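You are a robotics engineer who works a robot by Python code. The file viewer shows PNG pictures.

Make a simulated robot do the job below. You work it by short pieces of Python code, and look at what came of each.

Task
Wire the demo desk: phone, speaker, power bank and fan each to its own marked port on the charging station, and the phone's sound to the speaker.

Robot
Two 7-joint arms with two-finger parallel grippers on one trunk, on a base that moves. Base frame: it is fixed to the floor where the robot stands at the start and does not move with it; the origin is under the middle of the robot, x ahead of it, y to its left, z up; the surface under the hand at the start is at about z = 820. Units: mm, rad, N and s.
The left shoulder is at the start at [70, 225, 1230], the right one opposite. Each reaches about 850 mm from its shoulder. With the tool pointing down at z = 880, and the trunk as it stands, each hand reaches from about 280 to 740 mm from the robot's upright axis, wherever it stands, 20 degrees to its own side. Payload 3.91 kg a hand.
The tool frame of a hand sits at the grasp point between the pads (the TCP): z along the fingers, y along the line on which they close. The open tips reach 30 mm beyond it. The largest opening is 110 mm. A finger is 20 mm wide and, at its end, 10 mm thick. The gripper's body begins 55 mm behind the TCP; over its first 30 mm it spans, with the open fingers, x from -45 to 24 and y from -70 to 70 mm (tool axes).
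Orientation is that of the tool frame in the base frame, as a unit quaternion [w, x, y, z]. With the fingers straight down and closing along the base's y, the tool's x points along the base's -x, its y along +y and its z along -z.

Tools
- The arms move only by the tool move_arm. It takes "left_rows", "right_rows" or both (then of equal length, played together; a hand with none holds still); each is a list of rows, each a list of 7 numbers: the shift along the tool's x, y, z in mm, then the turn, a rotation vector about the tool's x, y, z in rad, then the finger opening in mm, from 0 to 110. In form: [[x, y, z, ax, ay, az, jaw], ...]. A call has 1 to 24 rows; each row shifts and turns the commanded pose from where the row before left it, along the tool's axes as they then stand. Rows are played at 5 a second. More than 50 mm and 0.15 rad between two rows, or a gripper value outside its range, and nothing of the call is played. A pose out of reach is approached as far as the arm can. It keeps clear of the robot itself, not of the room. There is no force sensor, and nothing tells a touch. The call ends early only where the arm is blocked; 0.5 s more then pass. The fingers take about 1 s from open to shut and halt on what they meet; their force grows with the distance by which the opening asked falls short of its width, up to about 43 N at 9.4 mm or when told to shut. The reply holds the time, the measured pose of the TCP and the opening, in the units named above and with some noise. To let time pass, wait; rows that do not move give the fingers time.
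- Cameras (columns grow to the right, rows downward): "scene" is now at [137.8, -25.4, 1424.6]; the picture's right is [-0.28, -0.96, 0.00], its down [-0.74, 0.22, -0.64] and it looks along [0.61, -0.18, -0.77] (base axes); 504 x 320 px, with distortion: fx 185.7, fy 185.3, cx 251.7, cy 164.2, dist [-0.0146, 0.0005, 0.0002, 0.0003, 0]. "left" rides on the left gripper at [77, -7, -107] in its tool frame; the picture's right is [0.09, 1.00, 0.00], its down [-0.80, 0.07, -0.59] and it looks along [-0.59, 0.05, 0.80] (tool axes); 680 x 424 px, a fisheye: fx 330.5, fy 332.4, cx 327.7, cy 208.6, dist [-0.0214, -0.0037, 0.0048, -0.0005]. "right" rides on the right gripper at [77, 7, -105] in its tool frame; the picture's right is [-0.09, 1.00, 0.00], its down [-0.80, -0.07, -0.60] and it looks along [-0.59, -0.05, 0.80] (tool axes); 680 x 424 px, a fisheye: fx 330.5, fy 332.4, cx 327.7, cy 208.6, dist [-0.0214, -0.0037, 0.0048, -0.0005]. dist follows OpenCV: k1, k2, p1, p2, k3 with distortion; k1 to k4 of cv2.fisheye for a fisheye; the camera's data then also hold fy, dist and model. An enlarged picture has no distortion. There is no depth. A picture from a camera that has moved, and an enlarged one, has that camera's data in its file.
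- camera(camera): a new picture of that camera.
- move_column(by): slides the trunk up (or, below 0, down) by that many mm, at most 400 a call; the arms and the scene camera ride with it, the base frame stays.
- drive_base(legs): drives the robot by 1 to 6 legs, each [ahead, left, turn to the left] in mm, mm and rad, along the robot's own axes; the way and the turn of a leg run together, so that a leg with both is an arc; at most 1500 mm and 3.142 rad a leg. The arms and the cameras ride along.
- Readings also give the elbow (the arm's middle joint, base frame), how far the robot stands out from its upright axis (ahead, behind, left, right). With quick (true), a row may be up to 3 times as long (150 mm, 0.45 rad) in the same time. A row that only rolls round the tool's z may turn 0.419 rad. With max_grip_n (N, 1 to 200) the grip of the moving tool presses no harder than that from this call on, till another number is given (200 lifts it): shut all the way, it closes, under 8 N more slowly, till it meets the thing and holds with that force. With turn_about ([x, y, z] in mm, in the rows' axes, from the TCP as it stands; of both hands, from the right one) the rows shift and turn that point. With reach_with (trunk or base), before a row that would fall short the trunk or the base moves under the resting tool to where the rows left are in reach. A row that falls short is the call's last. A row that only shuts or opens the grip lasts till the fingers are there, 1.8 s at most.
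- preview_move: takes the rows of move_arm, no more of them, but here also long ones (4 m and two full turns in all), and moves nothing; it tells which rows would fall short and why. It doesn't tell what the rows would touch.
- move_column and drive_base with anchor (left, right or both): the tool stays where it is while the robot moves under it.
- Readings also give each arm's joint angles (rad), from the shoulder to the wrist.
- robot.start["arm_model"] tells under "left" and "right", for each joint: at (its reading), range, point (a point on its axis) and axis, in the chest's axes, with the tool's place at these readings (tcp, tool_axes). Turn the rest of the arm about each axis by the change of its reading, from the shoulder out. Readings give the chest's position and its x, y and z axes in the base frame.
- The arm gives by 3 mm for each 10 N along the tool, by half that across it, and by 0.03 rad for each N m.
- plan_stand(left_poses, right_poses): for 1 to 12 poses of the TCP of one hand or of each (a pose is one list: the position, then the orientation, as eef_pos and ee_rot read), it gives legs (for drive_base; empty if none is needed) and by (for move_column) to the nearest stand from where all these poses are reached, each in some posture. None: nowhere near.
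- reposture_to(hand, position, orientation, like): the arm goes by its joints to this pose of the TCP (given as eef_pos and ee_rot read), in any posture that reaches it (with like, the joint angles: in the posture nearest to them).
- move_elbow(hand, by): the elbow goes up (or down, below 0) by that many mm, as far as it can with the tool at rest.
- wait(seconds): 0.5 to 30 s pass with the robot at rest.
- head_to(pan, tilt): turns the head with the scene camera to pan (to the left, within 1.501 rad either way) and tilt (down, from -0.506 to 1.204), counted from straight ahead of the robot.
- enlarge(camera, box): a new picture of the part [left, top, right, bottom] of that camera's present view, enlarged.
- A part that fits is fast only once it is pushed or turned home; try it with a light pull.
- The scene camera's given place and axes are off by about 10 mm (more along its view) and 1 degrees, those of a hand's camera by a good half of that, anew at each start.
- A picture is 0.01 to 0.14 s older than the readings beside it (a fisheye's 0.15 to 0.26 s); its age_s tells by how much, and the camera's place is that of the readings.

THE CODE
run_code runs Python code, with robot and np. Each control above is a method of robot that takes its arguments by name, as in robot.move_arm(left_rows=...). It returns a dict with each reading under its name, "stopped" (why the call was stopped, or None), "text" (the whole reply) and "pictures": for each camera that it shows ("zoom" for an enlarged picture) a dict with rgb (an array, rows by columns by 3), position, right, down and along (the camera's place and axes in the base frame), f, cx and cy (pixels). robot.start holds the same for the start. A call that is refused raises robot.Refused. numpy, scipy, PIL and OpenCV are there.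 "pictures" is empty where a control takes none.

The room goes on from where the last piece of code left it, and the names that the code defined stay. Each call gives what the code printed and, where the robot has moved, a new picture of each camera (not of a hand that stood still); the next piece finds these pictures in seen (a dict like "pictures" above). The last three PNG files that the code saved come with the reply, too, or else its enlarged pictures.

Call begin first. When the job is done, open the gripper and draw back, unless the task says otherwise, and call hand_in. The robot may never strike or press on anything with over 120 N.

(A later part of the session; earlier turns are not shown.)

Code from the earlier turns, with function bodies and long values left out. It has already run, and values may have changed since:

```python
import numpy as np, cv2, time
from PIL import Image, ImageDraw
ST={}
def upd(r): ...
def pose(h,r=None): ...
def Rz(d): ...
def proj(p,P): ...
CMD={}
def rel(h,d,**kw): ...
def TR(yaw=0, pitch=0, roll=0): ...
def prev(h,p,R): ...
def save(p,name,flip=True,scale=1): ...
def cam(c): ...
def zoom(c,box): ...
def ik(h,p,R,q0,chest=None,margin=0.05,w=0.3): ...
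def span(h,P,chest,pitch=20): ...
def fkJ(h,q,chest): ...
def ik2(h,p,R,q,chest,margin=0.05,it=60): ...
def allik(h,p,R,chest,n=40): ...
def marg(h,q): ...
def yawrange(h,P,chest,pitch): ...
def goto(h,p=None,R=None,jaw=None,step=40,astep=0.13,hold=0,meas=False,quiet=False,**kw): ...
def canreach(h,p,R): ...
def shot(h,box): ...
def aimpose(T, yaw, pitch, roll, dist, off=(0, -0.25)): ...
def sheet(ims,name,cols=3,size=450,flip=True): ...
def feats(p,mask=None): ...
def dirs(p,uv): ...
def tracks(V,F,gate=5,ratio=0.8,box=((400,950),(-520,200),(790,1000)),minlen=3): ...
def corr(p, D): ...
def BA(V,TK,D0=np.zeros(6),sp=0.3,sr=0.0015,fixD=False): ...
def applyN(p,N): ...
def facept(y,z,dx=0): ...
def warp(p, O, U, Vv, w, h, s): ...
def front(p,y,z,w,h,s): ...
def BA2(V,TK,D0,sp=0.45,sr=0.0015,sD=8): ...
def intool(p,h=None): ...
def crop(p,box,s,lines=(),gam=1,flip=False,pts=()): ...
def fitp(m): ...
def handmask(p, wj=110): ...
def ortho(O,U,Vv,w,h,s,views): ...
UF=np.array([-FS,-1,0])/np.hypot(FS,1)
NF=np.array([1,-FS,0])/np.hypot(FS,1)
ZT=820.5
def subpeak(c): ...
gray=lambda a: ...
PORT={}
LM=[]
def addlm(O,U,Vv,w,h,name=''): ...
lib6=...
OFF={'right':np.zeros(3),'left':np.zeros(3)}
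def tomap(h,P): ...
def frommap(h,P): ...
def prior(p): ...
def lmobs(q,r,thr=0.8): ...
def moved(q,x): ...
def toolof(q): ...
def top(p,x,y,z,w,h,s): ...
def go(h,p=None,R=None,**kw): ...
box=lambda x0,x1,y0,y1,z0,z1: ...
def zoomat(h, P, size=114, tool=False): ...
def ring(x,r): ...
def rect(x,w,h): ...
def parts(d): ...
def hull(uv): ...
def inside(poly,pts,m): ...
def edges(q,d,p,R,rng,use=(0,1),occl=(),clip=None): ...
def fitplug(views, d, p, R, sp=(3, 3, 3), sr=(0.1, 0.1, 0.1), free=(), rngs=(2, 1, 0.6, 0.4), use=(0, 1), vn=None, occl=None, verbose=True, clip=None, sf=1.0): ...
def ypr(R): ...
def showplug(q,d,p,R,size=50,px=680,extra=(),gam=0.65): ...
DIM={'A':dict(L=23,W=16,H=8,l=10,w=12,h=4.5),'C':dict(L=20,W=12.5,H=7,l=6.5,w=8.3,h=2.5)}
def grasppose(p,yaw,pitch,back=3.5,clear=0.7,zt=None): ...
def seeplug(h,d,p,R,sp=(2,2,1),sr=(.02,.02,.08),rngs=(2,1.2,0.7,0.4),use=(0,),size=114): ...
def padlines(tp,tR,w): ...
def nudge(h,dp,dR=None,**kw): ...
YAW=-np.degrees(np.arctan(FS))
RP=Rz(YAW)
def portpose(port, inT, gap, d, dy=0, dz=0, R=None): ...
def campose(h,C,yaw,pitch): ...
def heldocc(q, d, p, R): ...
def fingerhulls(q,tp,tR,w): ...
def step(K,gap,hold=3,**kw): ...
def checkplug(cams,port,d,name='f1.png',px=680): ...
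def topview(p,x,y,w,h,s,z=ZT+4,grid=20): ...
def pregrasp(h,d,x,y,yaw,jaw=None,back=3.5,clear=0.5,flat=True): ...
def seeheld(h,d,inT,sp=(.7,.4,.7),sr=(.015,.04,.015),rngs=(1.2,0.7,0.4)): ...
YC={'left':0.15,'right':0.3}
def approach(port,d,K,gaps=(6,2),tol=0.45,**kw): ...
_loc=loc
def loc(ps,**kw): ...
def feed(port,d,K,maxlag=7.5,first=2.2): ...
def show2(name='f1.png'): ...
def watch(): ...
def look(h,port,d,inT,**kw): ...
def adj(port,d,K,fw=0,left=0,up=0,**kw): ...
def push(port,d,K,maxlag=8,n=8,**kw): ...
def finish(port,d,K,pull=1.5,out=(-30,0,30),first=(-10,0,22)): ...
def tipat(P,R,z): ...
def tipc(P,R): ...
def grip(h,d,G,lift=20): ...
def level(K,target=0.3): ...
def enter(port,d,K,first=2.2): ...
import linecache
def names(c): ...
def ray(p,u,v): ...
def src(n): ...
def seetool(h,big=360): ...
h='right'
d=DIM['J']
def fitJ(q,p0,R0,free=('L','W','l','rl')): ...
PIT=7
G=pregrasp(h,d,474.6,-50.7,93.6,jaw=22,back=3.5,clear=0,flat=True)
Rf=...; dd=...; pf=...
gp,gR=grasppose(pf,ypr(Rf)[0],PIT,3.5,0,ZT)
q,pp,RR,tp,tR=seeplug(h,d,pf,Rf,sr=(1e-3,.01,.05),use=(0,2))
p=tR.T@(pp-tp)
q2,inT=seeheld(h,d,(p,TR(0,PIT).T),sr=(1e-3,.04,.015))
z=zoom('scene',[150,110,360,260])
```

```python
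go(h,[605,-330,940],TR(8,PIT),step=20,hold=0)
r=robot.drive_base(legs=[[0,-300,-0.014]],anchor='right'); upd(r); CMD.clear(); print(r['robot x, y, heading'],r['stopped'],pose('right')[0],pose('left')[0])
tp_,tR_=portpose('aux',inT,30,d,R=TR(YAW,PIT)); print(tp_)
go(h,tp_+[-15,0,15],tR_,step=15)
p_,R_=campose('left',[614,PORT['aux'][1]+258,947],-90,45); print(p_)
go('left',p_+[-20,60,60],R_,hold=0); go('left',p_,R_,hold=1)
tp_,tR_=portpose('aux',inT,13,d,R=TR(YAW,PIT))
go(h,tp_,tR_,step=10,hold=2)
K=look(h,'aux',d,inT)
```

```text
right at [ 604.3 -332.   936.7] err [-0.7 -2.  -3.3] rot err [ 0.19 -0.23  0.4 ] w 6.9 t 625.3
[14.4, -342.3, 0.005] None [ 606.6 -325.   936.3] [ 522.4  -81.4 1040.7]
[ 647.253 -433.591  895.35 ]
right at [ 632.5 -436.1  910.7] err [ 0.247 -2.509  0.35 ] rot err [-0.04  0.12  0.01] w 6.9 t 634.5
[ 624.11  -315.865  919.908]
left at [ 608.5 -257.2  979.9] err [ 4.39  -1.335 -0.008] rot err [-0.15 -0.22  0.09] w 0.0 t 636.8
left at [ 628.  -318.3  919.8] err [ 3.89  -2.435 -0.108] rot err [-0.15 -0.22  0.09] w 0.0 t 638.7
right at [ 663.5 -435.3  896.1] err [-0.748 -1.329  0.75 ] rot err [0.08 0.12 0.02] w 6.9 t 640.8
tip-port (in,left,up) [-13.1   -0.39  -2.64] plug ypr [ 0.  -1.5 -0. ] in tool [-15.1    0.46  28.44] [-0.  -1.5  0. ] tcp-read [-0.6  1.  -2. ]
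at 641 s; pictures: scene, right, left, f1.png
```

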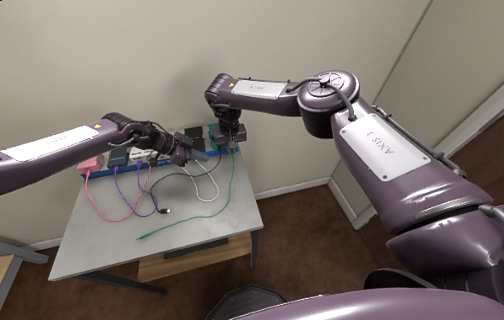

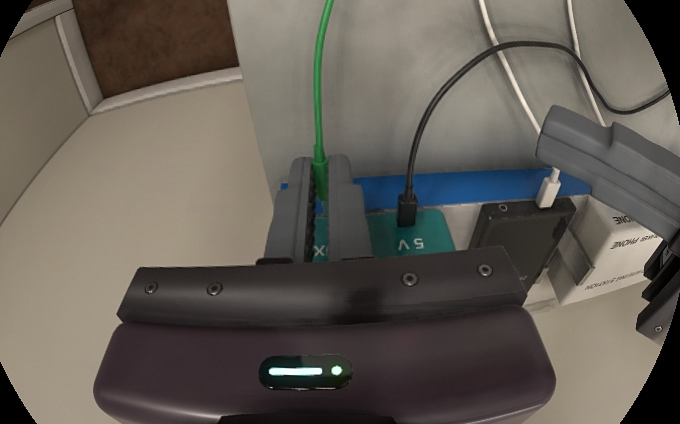

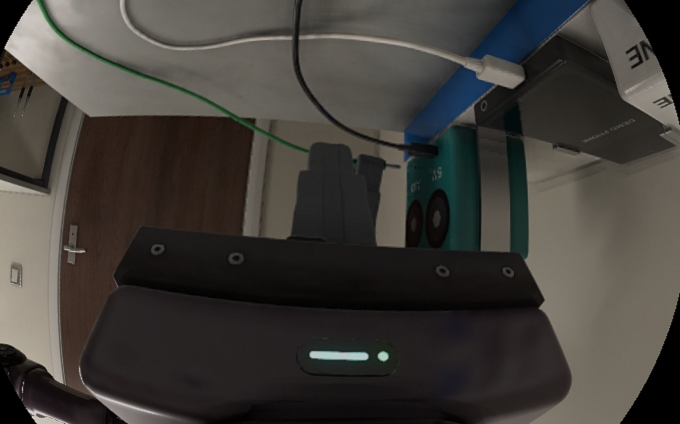

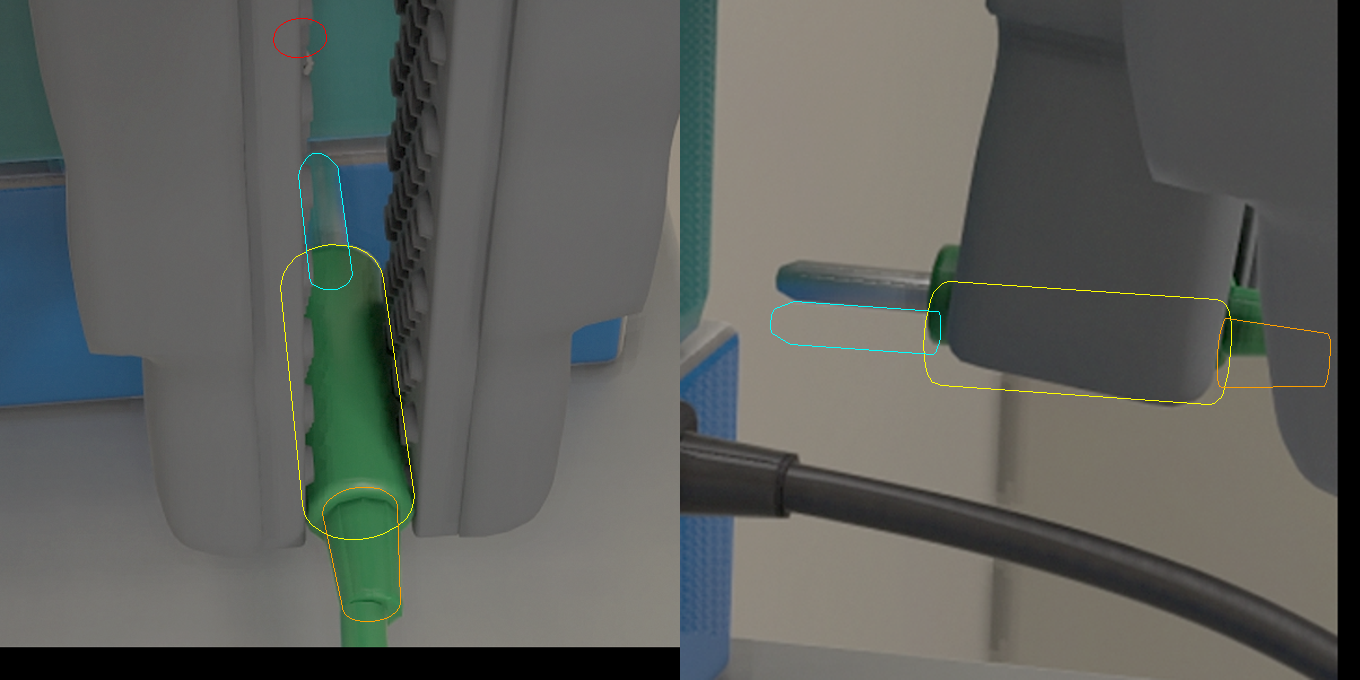

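```python
for n in ['loc','lmobs','addlm','prior','toolof']: src(n)
import re
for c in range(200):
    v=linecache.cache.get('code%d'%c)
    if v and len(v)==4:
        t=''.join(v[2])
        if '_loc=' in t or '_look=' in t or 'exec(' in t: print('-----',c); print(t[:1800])
```

```text
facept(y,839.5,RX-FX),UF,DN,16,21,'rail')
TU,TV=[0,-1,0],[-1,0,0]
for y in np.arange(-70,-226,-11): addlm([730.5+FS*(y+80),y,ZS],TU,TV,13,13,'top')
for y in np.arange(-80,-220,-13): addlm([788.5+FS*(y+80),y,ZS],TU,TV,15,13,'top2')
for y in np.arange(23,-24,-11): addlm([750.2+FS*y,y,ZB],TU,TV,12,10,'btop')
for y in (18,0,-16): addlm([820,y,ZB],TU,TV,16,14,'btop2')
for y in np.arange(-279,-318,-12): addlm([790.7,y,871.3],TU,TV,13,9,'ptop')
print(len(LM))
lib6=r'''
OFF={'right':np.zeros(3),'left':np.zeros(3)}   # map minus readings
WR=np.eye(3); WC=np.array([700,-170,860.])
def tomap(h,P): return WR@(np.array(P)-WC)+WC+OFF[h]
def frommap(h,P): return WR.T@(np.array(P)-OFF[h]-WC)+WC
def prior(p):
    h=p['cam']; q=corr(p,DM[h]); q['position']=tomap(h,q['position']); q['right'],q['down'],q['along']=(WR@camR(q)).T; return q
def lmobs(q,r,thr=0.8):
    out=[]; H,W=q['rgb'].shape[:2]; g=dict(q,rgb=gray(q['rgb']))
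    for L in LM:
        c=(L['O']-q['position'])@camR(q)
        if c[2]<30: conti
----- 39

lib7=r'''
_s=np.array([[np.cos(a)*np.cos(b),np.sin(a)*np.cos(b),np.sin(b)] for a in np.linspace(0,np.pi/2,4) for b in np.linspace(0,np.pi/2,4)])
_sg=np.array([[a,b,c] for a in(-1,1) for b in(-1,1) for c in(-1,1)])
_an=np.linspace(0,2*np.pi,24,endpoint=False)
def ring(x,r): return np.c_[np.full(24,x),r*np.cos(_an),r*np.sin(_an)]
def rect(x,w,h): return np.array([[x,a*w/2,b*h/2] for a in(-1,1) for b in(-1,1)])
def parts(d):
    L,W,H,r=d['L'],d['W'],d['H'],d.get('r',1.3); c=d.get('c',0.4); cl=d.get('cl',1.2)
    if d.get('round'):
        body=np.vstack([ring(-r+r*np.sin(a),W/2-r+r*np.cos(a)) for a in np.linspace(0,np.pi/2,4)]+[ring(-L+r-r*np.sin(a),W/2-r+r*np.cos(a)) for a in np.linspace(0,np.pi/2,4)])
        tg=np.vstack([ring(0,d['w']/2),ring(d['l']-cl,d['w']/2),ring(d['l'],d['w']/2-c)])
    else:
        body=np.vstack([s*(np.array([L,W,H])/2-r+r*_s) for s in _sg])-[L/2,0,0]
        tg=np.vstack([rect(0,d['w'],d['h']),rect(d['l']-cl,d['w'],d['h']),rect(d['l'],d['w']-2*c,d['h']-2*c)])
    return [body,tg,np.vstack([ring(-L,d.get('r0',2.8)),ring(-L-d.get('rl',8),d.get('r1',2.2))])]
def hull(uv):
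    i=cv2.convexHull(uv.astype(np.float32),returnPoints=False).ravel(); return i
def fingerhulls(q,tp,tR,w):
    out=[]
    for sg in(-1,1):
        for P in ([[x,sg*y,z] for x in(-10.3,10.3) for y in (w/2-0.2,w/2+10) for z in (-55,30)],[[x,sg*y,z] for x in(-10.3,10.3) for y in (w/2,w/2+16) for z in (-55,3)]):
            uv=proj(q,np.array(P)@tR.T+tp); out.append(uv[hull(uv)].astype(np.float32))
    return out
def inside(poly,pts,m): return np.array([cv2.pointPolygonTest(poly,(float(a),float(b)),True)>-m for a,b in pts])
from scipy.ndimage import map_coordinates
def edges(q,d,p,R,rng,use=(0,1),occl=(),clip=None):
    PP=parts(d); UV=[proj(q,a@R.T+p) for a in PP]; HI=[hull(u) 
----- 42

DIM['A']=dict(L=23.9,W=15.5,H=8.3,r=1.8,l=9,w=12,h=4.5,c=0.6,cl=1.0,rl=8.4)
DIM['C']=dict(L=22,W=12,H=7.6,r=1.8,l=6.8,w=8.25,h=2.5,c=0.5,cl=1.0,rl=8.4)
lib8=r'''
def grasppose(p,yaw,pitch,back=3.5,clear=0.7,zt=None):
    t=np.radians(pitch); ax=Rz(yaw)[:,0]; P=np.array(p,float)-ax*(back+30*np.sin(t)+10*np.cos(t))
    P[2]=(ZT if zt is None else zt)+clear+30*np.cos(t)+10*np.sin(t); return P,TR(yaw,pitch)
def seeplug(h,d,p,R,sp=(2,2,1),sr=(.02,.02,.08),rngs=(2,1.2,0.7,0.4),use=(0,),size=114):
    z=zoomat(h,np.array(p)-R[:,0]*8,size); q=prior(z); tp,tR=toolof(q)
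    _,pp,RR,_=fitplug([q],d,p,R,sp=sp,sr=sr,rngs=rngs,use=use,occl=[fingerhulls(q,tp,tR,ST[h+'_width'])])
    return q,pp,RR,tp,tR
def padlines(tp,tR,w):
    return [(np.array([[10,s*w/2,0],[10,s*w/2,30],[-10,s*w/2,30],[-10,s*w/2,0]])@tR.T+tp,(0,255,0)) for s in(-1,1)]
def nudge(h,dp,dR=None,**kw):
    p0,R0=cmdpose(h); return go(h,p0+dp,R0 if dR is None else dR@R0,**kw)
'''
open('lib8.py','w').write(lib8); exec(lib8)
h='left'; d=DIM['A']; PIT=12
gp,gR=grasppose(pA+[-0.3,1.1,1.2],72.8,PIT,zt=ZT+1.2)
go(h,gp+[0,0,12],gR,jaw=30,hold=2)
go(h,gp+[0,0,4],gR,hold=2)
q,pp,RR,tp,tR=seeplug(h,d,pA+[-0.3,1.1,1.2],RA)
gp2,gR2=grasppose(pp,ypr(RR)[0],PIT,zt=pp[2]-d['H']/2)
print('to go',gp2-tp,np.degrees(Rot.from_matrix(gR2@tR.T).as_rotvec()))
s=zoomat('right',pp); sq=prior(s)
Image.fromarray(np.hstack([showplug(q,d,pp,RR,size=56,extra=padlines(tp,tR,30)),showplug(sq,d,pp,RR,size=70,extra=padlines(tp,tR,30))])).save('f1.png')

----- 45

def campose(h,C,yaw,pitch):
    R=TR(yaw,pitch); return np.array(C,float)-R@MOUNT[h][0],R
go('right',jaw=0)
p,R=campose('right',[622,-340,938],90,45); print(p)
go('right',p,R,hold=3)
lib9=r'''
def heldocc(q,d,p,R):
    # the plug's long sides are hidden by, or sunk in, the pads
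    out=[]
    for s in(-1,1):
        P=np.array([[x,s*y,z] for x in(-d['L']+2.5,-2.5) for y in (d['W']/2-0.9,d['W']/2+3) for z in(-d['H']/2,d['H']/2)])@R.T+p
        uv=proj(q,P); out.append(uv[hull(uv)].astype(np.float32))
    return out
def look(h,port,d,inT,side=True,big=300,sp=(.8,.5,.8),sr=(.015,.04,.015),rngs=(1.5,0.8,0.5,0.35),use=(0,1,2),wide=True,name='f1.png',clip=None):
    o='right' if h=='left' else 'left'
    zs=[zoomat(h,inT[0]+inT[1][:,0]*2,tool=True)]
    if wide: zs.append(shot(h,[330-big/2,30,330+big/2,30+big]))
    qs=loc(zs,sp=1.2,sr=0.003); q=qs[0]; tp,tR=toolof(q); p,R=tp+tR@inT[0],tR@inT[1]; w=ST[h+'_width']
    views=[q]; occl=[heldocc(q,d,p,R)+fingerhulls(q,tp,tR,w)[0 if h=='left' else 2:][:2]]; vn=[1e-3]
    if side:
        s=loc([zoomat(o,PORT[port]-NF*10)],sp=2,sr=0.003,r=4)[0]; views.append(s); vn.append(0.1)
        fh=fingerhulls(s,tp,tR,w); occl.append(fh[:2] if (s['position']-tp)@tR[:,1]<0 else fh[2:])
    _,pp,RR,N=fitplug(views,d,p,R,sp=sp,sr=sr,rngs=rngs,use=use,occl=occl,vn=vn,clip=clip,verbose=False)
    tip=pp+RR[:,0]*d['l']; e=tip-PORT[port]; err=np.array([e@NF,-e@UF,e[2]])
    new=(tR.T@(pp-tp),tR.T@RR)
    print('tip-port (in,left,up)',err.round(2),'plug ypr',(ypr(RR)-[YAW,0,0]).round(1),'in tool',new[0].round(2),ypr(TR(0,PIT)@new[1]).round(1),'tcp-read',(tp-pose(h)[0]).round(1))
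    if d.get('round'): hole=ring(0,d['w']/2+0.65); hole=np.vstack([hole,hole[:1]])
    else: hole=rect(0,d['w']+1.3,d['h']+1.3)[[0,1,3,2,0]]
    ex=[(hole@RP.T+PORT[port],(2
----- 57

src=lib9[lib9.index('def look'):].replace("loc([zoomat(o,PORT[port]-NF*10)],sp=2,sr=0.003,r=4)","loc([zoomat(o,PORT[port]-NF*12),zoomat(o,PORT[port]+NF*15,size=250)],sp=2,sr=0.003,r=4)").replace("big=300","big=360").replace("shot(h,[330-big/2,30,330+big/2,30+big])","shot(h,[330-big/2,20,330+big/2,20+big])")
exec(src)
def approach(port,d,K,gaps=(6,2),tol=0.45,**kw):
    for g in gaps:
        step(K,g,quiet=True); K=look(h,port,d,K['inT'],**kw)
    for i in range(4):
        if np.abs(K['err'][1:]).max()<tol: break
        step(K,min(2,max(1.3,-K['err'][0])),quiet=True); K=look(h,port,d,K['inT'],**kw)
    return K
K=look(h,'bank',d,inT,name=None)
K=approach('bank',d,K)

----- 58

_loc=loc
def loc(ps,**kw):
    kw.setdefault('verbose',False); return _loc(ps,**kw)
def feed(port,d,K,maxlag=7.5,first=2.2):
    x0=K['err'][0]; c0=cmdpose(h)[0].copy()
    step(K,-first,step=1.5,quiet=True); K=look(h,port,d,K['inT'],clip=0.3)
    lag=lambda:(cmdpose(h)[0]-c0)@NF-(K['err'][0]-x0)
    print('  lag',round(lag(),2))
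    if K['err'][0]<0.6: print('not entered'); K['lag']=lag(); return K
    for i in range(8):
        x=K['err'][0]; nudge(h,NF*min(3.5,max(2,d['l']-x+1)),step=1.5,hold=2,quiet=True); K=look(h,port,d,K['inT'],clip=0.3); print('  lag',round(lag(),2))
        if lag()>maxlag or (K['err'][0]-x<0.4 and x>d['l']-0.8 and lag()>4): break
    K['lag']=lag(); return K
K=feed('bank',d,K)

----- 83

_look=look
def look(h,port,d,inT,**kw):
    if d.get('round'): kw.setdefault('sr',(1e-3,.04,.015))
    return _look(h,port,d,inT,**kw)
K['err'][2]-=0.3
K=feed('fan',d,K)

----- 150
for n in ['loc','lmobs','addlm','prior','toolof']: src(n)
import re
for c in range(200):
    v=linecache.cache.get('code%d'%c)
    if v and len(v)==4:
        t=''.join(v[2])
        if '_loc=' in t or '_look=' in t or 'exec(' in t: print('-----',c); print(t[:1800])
at 641 s; pictures: none, as the robot has not moved
```

```python
t=lib6; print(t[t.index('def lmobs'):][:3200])
zs=[zoomat(h,inT[0]+inT[1][:,0]*2,tool=True),shot(h,[150,20,510,380])]
qs=_loc(zs,sp=1.2,sr=0.003)
zl=[zoomat('left',PORT['aux']-NF*12),zoomat('left',PORT['aux']+NF*15,size=250)]
ql=_loc(zl,sp=2,sr=0.003,r=4)
def ov(q):
    im=Image.fromarray((255*(q['rgb']/255.)**0.65).astype(np.uint8)); dr=ImageDraw.Draw(im)
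    for k in ('aux','jack'):
        dr.line([tuple(x) for x in proj(q,ring(0,2.4)@RP.T+PORT[k])],fill='red')
    for L in LM:
        if (L['O']-q['position'])@np.array(q['along'])>30:
            u,v=proj(q,L['O'])[0]; dr.point([(u,v),(u+1,v),(u,v+1),(u+1,v+1)],fill='yellow')
    return np.array(im.rotate(180))
Image.fromarray(np.vstack([np.hstack([ov(q) for q in qs]),np.hstack([ov(q) for q in ql])])).save('f1.png')
```

```text
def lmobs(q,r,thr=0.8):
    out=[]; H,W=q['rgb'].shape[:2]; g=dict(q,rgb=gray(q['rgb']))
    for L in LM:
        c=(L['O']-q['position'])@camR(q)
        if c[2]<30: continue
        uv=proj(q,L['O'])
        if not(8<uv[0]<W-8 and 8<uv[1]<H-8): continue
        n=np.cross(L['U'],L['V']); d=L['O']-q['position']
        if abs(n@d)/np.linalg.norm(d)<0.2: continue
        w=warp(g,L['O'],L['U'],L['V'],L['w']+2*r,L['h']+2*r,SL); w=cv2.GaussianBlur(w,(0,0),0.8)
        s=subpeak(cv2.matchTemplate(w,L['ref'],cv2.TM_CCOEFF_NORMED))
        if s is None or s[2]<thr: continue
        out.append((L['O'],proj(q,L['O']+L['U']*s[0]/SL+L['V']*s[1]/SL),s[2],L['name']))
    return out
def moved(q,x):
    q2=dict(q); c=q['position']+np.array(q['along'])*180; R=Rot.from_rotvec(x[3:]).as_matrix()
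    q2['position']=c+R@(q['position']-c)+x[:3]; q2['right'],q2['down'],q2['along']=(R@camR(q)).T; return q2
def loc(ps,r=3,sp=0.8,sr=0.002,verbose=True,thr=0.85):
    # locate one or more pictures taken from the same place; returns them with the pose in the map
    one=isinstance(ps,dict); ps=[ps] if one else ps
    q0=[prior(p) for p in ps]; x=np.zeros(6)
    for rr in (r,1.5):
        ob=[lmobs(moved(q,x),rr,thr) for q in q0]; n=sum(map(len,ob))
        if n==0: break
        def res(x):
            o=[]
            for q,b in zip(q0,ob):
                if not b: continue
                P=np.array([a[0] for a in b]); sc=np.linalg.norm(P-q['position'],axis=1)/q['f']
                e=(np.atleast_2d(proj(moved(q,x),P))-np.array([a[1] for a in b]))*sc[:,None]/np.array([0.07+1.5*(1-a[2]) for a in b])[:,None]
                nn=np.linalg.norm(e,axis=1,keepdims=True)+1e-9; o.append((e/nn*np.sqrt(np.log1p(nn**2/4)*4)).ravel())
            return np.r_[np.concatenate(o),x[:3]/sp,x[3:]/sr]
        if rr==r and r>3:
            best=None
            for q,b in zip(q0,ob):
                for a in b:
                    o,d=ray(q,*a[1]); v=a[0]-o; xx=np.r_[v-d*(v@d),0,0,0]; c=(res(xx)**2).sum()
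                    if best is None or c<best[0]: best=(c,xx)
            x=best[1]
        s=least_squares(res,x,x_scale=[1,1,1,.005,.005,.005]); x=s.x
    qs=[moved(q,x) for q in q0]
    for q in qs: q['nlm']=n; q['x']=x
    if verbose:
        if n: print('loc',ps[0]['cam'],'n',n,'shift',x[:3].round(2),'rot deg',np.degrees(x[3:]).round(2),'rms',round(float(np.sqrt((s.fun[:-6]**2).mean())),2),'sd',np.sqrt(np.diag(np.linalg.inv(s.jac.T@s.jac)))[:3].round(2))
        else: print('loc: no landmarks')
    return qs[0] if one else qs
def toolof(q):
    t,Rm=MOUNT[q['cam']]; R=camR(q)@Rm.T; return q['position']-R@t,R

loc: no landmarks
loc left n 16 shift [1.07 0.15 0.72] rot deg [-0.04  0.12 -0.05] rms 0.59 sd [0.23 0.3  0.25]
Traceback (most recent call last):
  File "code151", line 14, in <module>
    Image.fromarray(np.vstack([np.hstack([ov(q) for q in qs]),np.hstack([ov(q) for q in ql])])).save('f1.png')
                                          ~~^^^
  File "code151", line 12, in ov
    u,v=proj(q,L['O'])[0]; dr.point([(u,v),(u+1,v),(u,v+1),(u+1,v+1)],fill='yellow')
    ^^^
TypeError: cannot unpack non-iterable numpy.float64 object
at 641 s; pictures: 1437_zoom.png, 1438_zoom.png, 1439_zoom.png
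```

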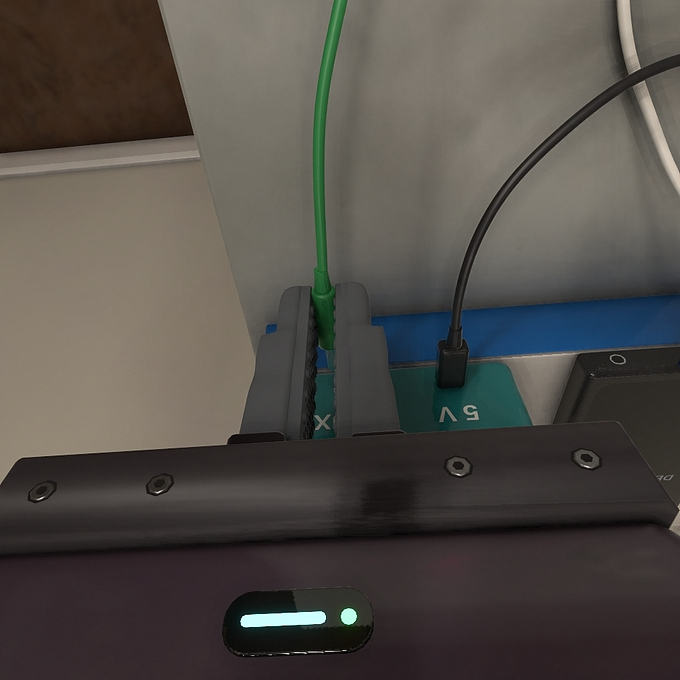

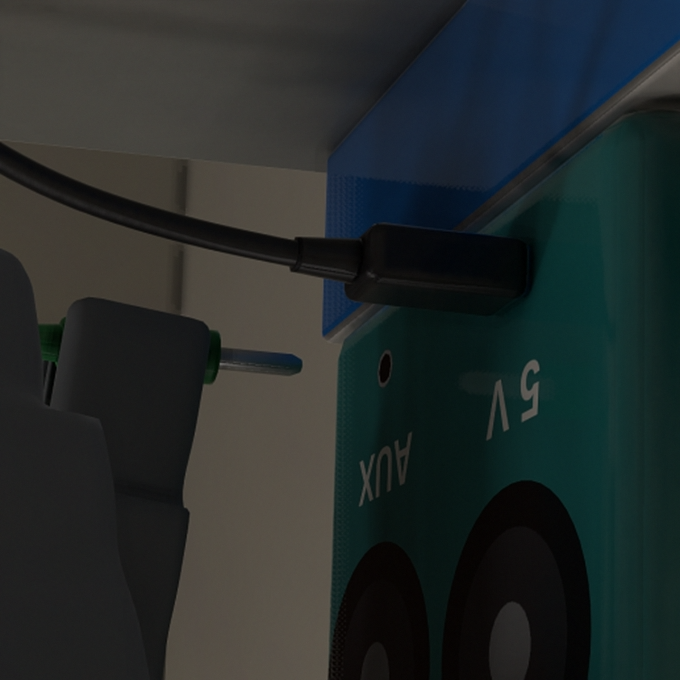

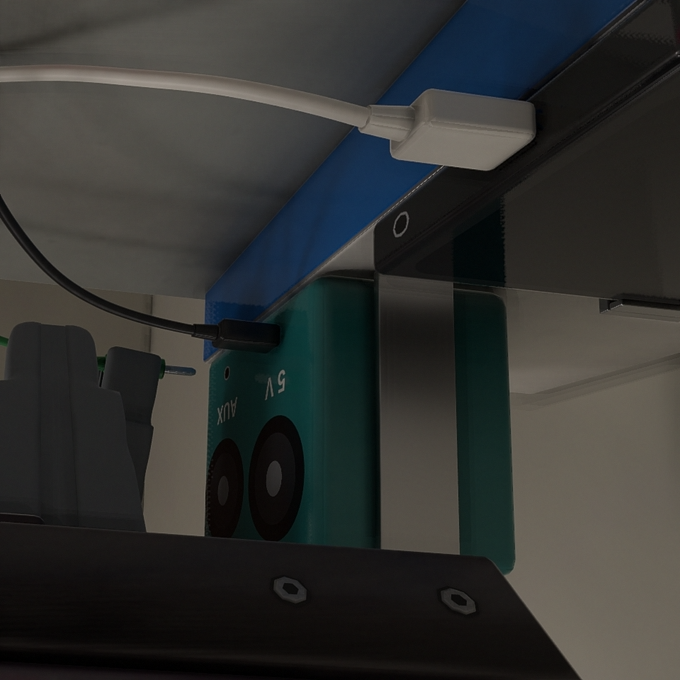

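```python
EXTRA={'aux':[(PORT['spk']+[0,-5,18],130),(PORT['jack']+[10,10,5],200)],'jack':[(PORT['spk']+[0,-20,18],200),(PORT['sPHONE']+[0,20,15],200)]}
def look(h,port,d,inT,big=360,sp=(.8,.5,.8),sr=(.015,.04,.015),rngs=(1.5,0.8,0.5,0.35),use=(0,1,2),name='f1.png',clip=None):
    if d.get('round'): sr=(1e-3,)+tuple(sr[1:])
    o='right' if h=='left' else 'left'
    zs=[zoomat(h,inT[0]+inT[1][:,0]*2,tool=True),shot(h,[330-big/2,20,330+big/2,20+big])]+[zoomat(h,P,s) for P,s in EXTRA.get(port,[])]
    q=loc(zs,sp=1.8,sr=0.003,r=7)[0]; tp,tR=toolof(q); p,R=tp+tR@inT[0],tR@inT[1]; w=ST[h+'_width']
    views=[q]; occl=[heldocc(q,d,p,R)+fingerhulls(q,tp,tR,w)[0 if h=='left' else 2:][:2]]; vn=[1e-3]
    s=loc([zoomat(o,PORT[port]-NF*14),zoomat(o,PORT[port]+NF*15,size=250)],sp=2,sr=0.003,r=6)[0]; views.append(s); vn.append(0.1)
    fh=fingerhulls(s,tp,tR,w); occl.append(fh[:2] if (s['position']-tp)@tR[:,1]<0 else fh[2:])
    _,pp,RR,N=fitplug(views,d,p,R,sp=sp,sr=sr,rngs=rngs,use=use,occl=occl,vn=vn,clip=clip,verbose=False)
    tip=pp+RR[:,0]*d['l']; e=tip-PORT[port]; err=np.array([e@NF,-e@UF,e[2]])
    new=(tR.T@(pp-tp),tR.T@RR)
    print('tip-port (in,left,up)',err.round(2),'plug ypr',(ypr(RR)-[YAW,0,0]).round(1),'in tool',new[0].round(2),ypr(TR(0,PIT)@new[1]).round(1),'tcp-read',(tp-pose(h)[0]).round(1),'lm',q['nlm'],s['nlm'])
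    if d.get('round'): hole=ring(0,d['w']/2+0.65); hole=np.vstack([hole,hole[:1]])
    else: hole=rect(0,d['w']+1.3,d['h']+1.3)[[0,1,3,2,0]]
    ex=[(hole@RP.T+PORT[port],(255,0,0))]
    if name: Image.fromarray(np.hstack([showplug(v,d,pp+N[i]+0,RR,size=72 if d['l']>10 else 56,extra=ex) for i,v in enumerate(views)])).save(name)
    return dict(err=err,inT=new,p=pp,R=RR,tp=tp,tR=tR,views=views)
K=look(h,'aux',d,inT)
print(OFF, K['views'][0]['x'])
```

```text
tip-port (in,left,up) [-12.8   -1.89   0.66] plug ypr [-0.   0.1  0.1] in tool [-13.72   0.58  26.93] [-0. -0.  0.] tcp-read [ 1.2 -0.7 -0.4] lm 11 16
{'right': array([0., 0., 0.]), 'left': array([0., 0., 0.])} [ 1.813 -1.66   1.623  0.001 -0.002 -0.001]
at 641 s; pictures: f1.png
```

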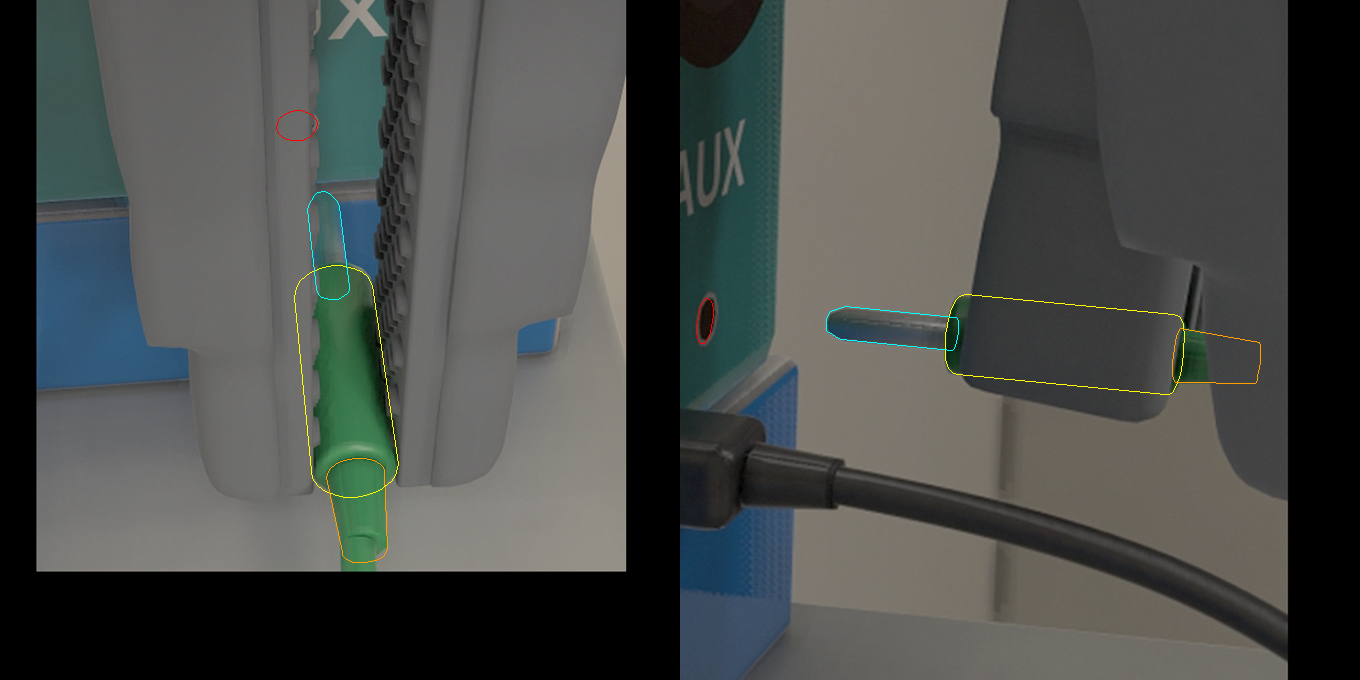

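```python
K=approach('aux',d,K,tol=0.45); print(K['err'])
```

```text
step [ 6.84  1.73 -0.66]
tip-port (in,left,up) [-5.6   0.89 -0.2 ] plug ypr [-0.   0.1  0. ] in tool [-13.63   0.6   26.7 ] [-0.  -0.2  0. ] tcp-read [ 1.3 -0.7 -0.4] lm 8 15
step [ 3.57 -0.97  0.2 ]
tip-port (in,left,up) [-1.84  0.18 -0.07] plug ypr [-0.   0.   0.1] in tool [-13.46   0.63  26.45] [-0.1 -0.1  0. ] tcp-read [ 1.9  0.4 -0.6] lm 9 12
[-1.837  0.181 -0.073]
at 643 s; pictures: scene, right, f1.png
```

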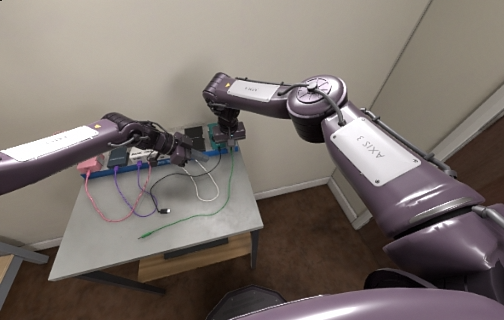

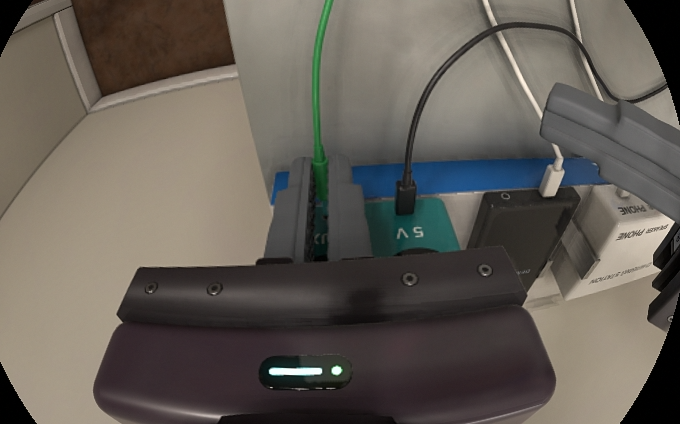

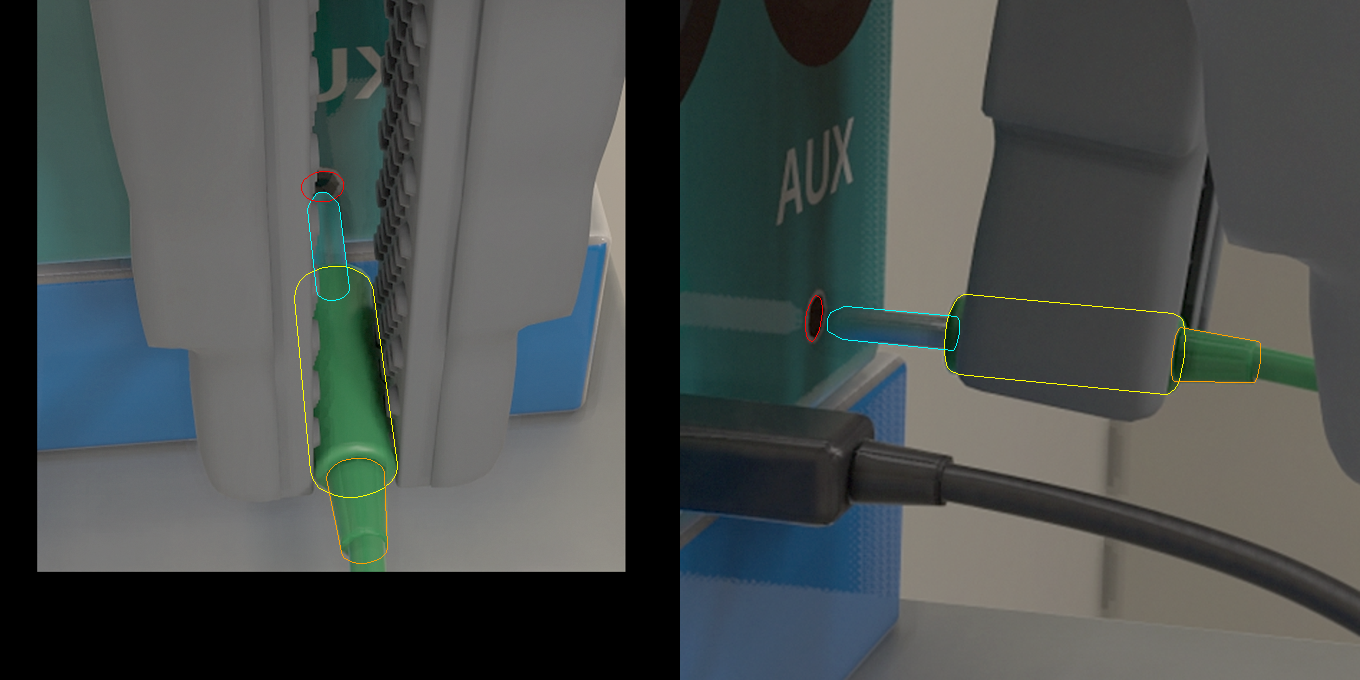

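```python
K=enter('aux',d,K); print(K['err'])
if K['err'][0]>0.5: K=push('aux',d,K,maxlag=6.5,n=3)
```

```text
step [ 4.03 -0.27  0.34]
tip-port (in,left,up) [ 0.95 -0.39  0.09] plug ypr [ 0.1 -0.1  0.1] in tool [-13.45   0.64  26.37] [ 0.  -0.2  0. ] tcp-read [ 1.9 -0.5 -0.8] lm 9 12
  lag 1.25
[ 0.949 -0.395  0.091]
tip-port (in,left,up) [2.99 0.55 0.48] plug ypr [ 0.  -0.2  0.1] in tool [-13.51   0.63  26.52] [-0.  -0.2  0. ] tcp-read [ 1.5  0.7 -0.3] lm 9 12
  lag 2.21 arm err [-2.4 -1.2  0. ]
tip-port (in,left,up) [6.97 0.26 0.4 ] plug ypr [-0.1 -0.3  0.1] in tool [-14.16   0.55  27.22] [-0.  -0.1  0. ] tcp-read [ 1.   0.1 -0.6] lm 10 12
  lag 1.23 arm err [-1.6 -0.8  0.8]
tip-port (in,left,up) [8.59 0.2  0.31] plug ypr [-0.2 -0.5 -0.1] in tool [-14.25   0.5   27.39] [-0.1 -0.1  0. ] tcp-read [ 0.1 -0.4  0.3] lm 13 11
  lag 2.61 arm err [-2.1 -0.1  0.2]
at 647 s; pictures: scene, right, f1.png
```

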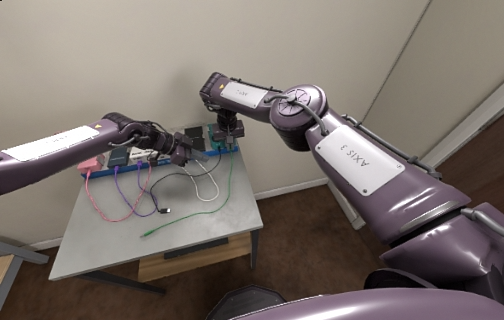

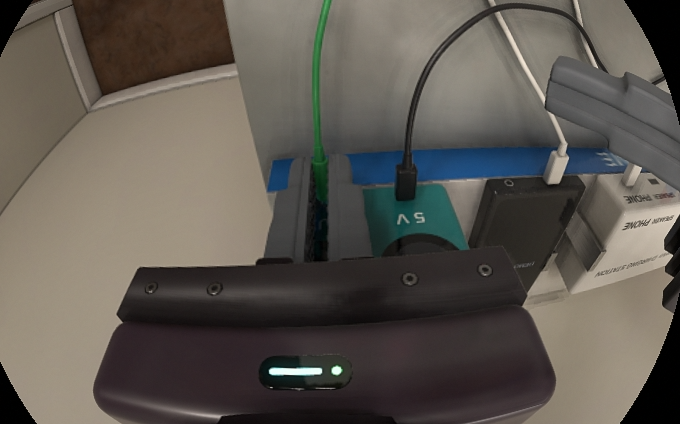

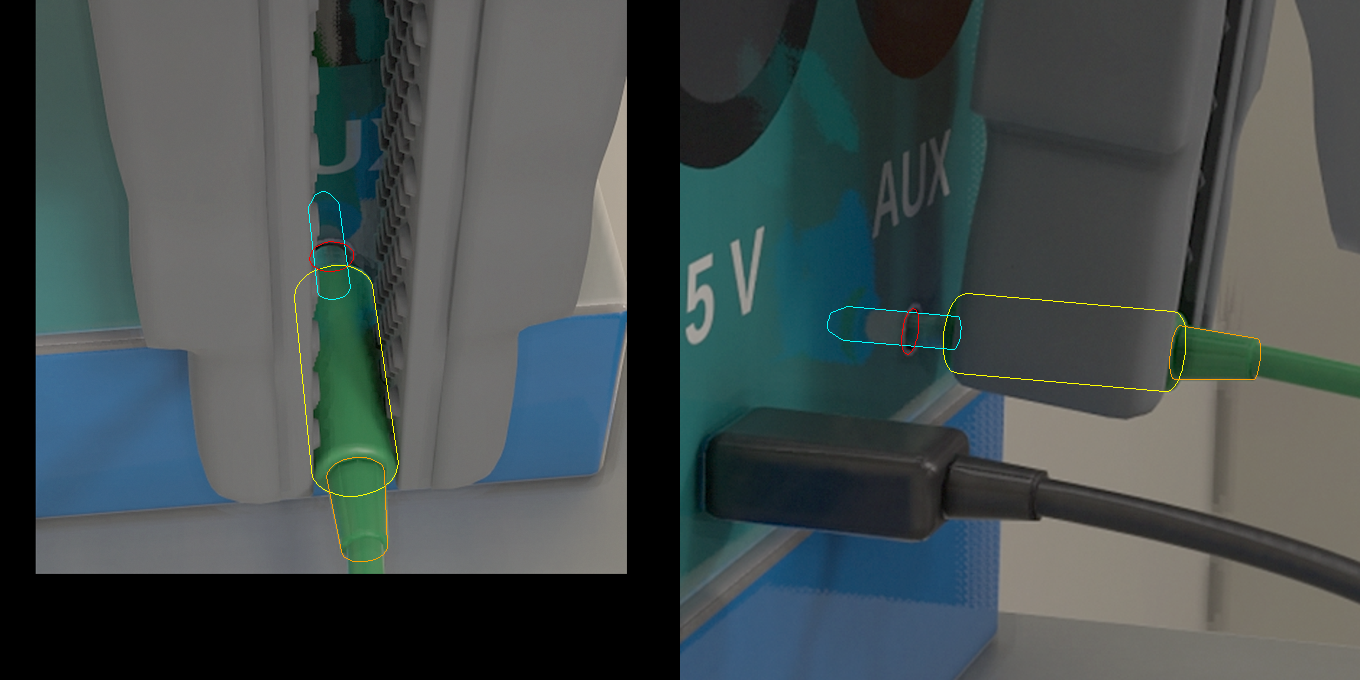

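```python
K=push('aux',d,K,maxlag=7,n=5)
```

```text
tip-port (in,left,up) [ 9.68 -0.25  0.22] plug ypr [-0.9 -0.8 -0.1] in tool [-14.29   0.19  27.46] [-0.7 -0.1  0. ] tcp-read [ 0.6 -0.2  0.4] lm 13 12
  lag 4.52 arm err [-4.4 -0.3  0.1]
tip-port (in,left,up) [13.59 -0.26  0.66] plug ypr [-0.8 -0.2 -0.1] in tool [-13.97   0.1   27.06] [-0.7  0.6 -0. ] tcp-read [1.  1.1 0.4] lm 15 9
  lag 3.61 arm err [-3.5 -1.5 -0.1]
tip-port (in,left,up) [13.58 -0.17  0.72] plug ypr [-0.8 -0.2 -0.1] in tool [-13.98   0.18  27.06] [-0.5  0.7 -0. ] tcp-read [1.  1.  0.5] lm 15 9
  lag 5.62 arm err [-5.4 -1.3  0. ]
at 650 s; pictures: scene, right, f1.png
```

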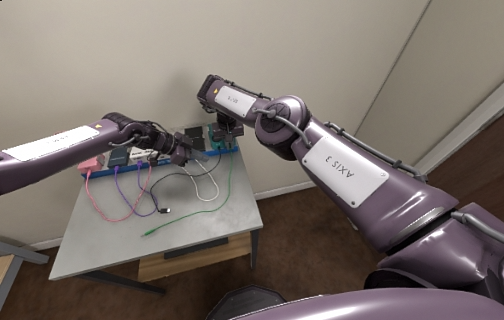

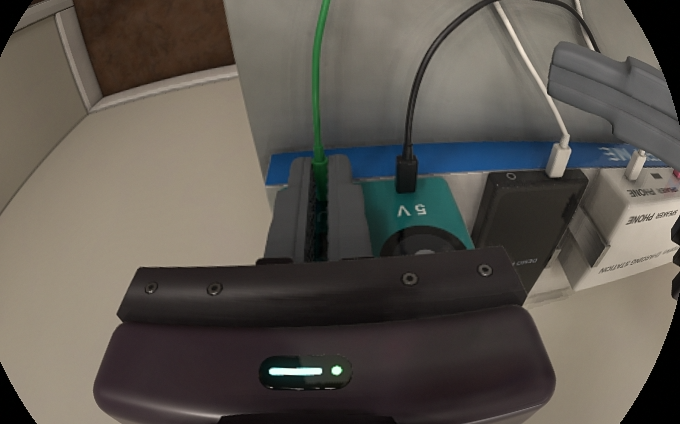

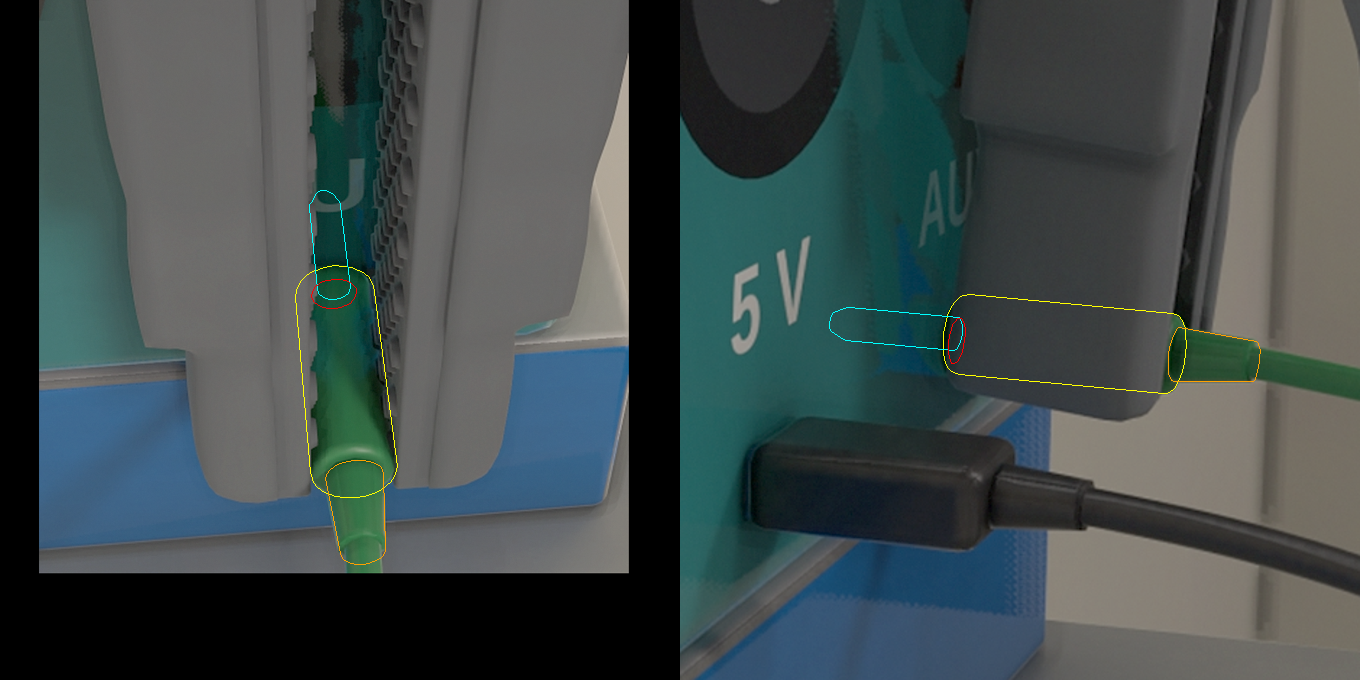

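```python
vs=finish('aux',d,K)
print(ST['right_joint angles'],ST['right_elbow'])
```

```text
right at [ 689.9 -435.3  895.3] err [ 1.324 -1.601  0.202] rot err [-0.03 -0.11 -0.1 ] w 6.9 t 651.6
tip-port (in,left,up) [13.55 -0.05  1.03] plug ypr [-0.5  1.  -0.1] in tool [-14.01   0.27  26.95] [-0.4  1.  -0. ] tcp-read [0.9 1.1 0.5] lm 14 9
came out by 0.03
right at [ 651.8 -433.2  946.3] err [ 1.225  0.544 -0.798] rot err [ 0.08 -0.11  0.02] w 19.8 t 657.1
aux body front to face (in,left,up) [0.3  0.28 0.35] ypr [-0.  -0.2 -0. ]
[1.682, 0.166, -1.908, 0.951, -1.281, 0.178, 2.41] [379.4, -599.7, 1261.1]
at 657 s; pictures: scene, right, f1.png
```

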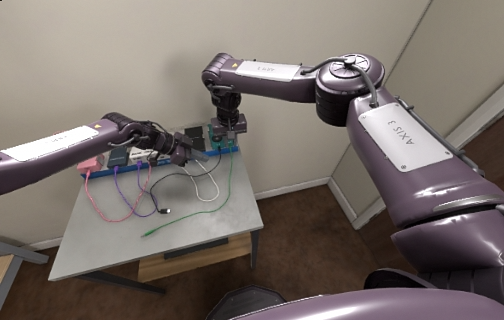

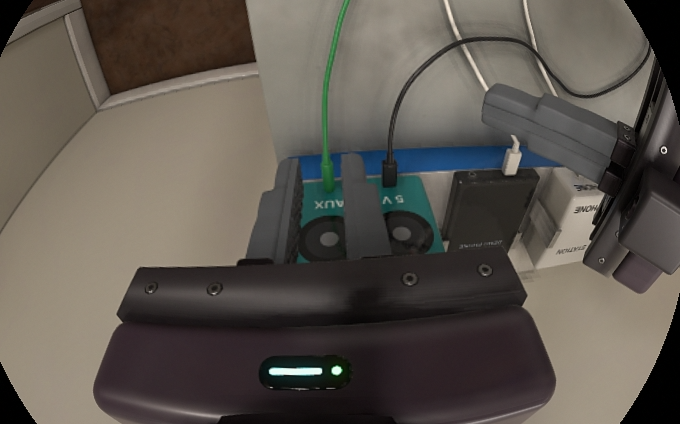

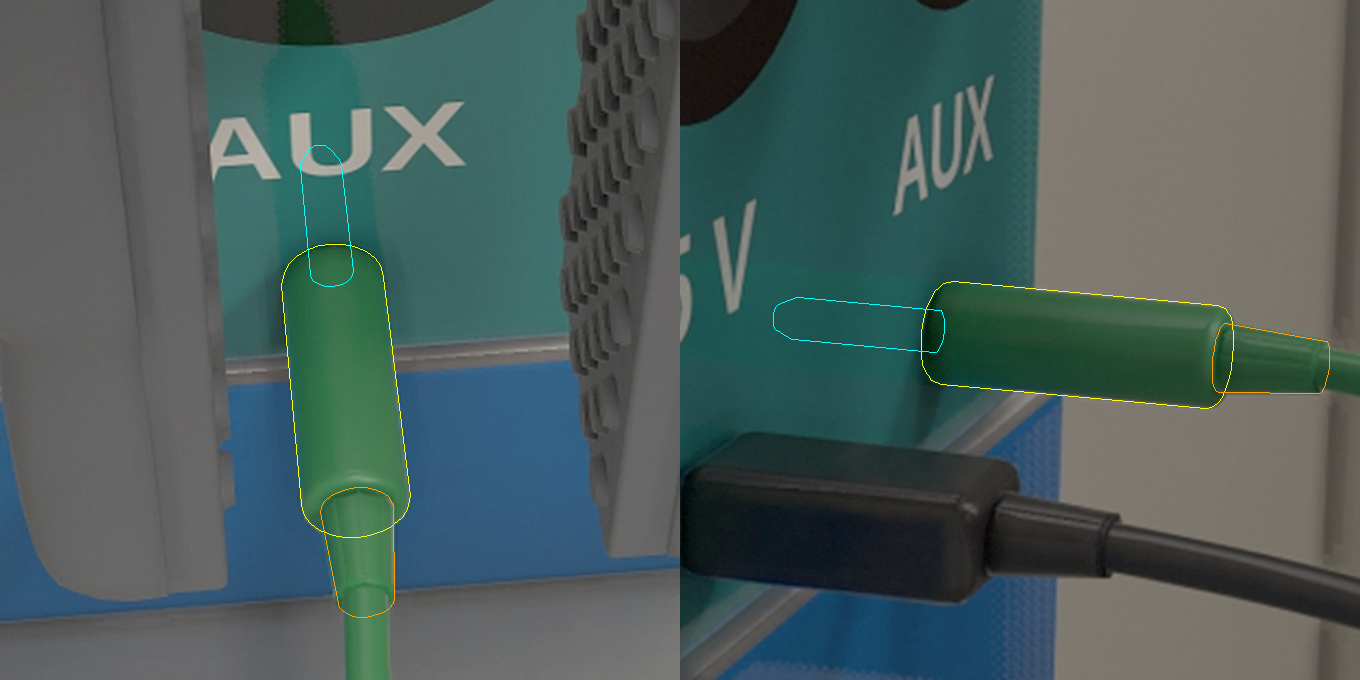

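```python
go('left',[560,-250,1010],TR(-90,45),hold=0); go('right',[570,-450,1010],TR(30,15),jaw=0,hold=0); go('right',[560,-450,1010],TR(90,45),hold=1)
r=robot.drive_base(legs=[[0,50,-0.005]]); upd(r); CMD.clear(); print(r['robot x, y, heading'])
h='left'; PIT=12; d=DIM['A']
go(h,[505,-160,960],TR(-95,PIT),jaw=34,hold=2)
p=prior(cam('left'))
Image.fromarray(topview(p,500,-130,240,200,4.5)).save('f1.png')
```

```text
left at [ 563.  -250.4 1008.8] err [ 3.  -0.4 -1.2] rot err [ 0.03 -0.11 -0.04] w 0.0 t 658.5
right at [ 568.3 -451.7 1009.3] err [-1.7 -1.7 -0.7] rot err [ 0.23 -0.29 -0.04] w 0.0 t 660.5
right at [ 558.8 -451.5 1008.6] err [-1.2 -1.5 -1.4] rot err [ 0.33  0.11 -0.04] w 0.0 t 663.5
[14.1, -295.9, -0.001]
left at [ 503.1 -162.1  959.7] err [-1.9 -2.1 -0.3] rot err [ 0.21 -0.26  0.3 ] w 33.8 t 666.7
at 667 s; pictures: scene, right, left, f1.png
```

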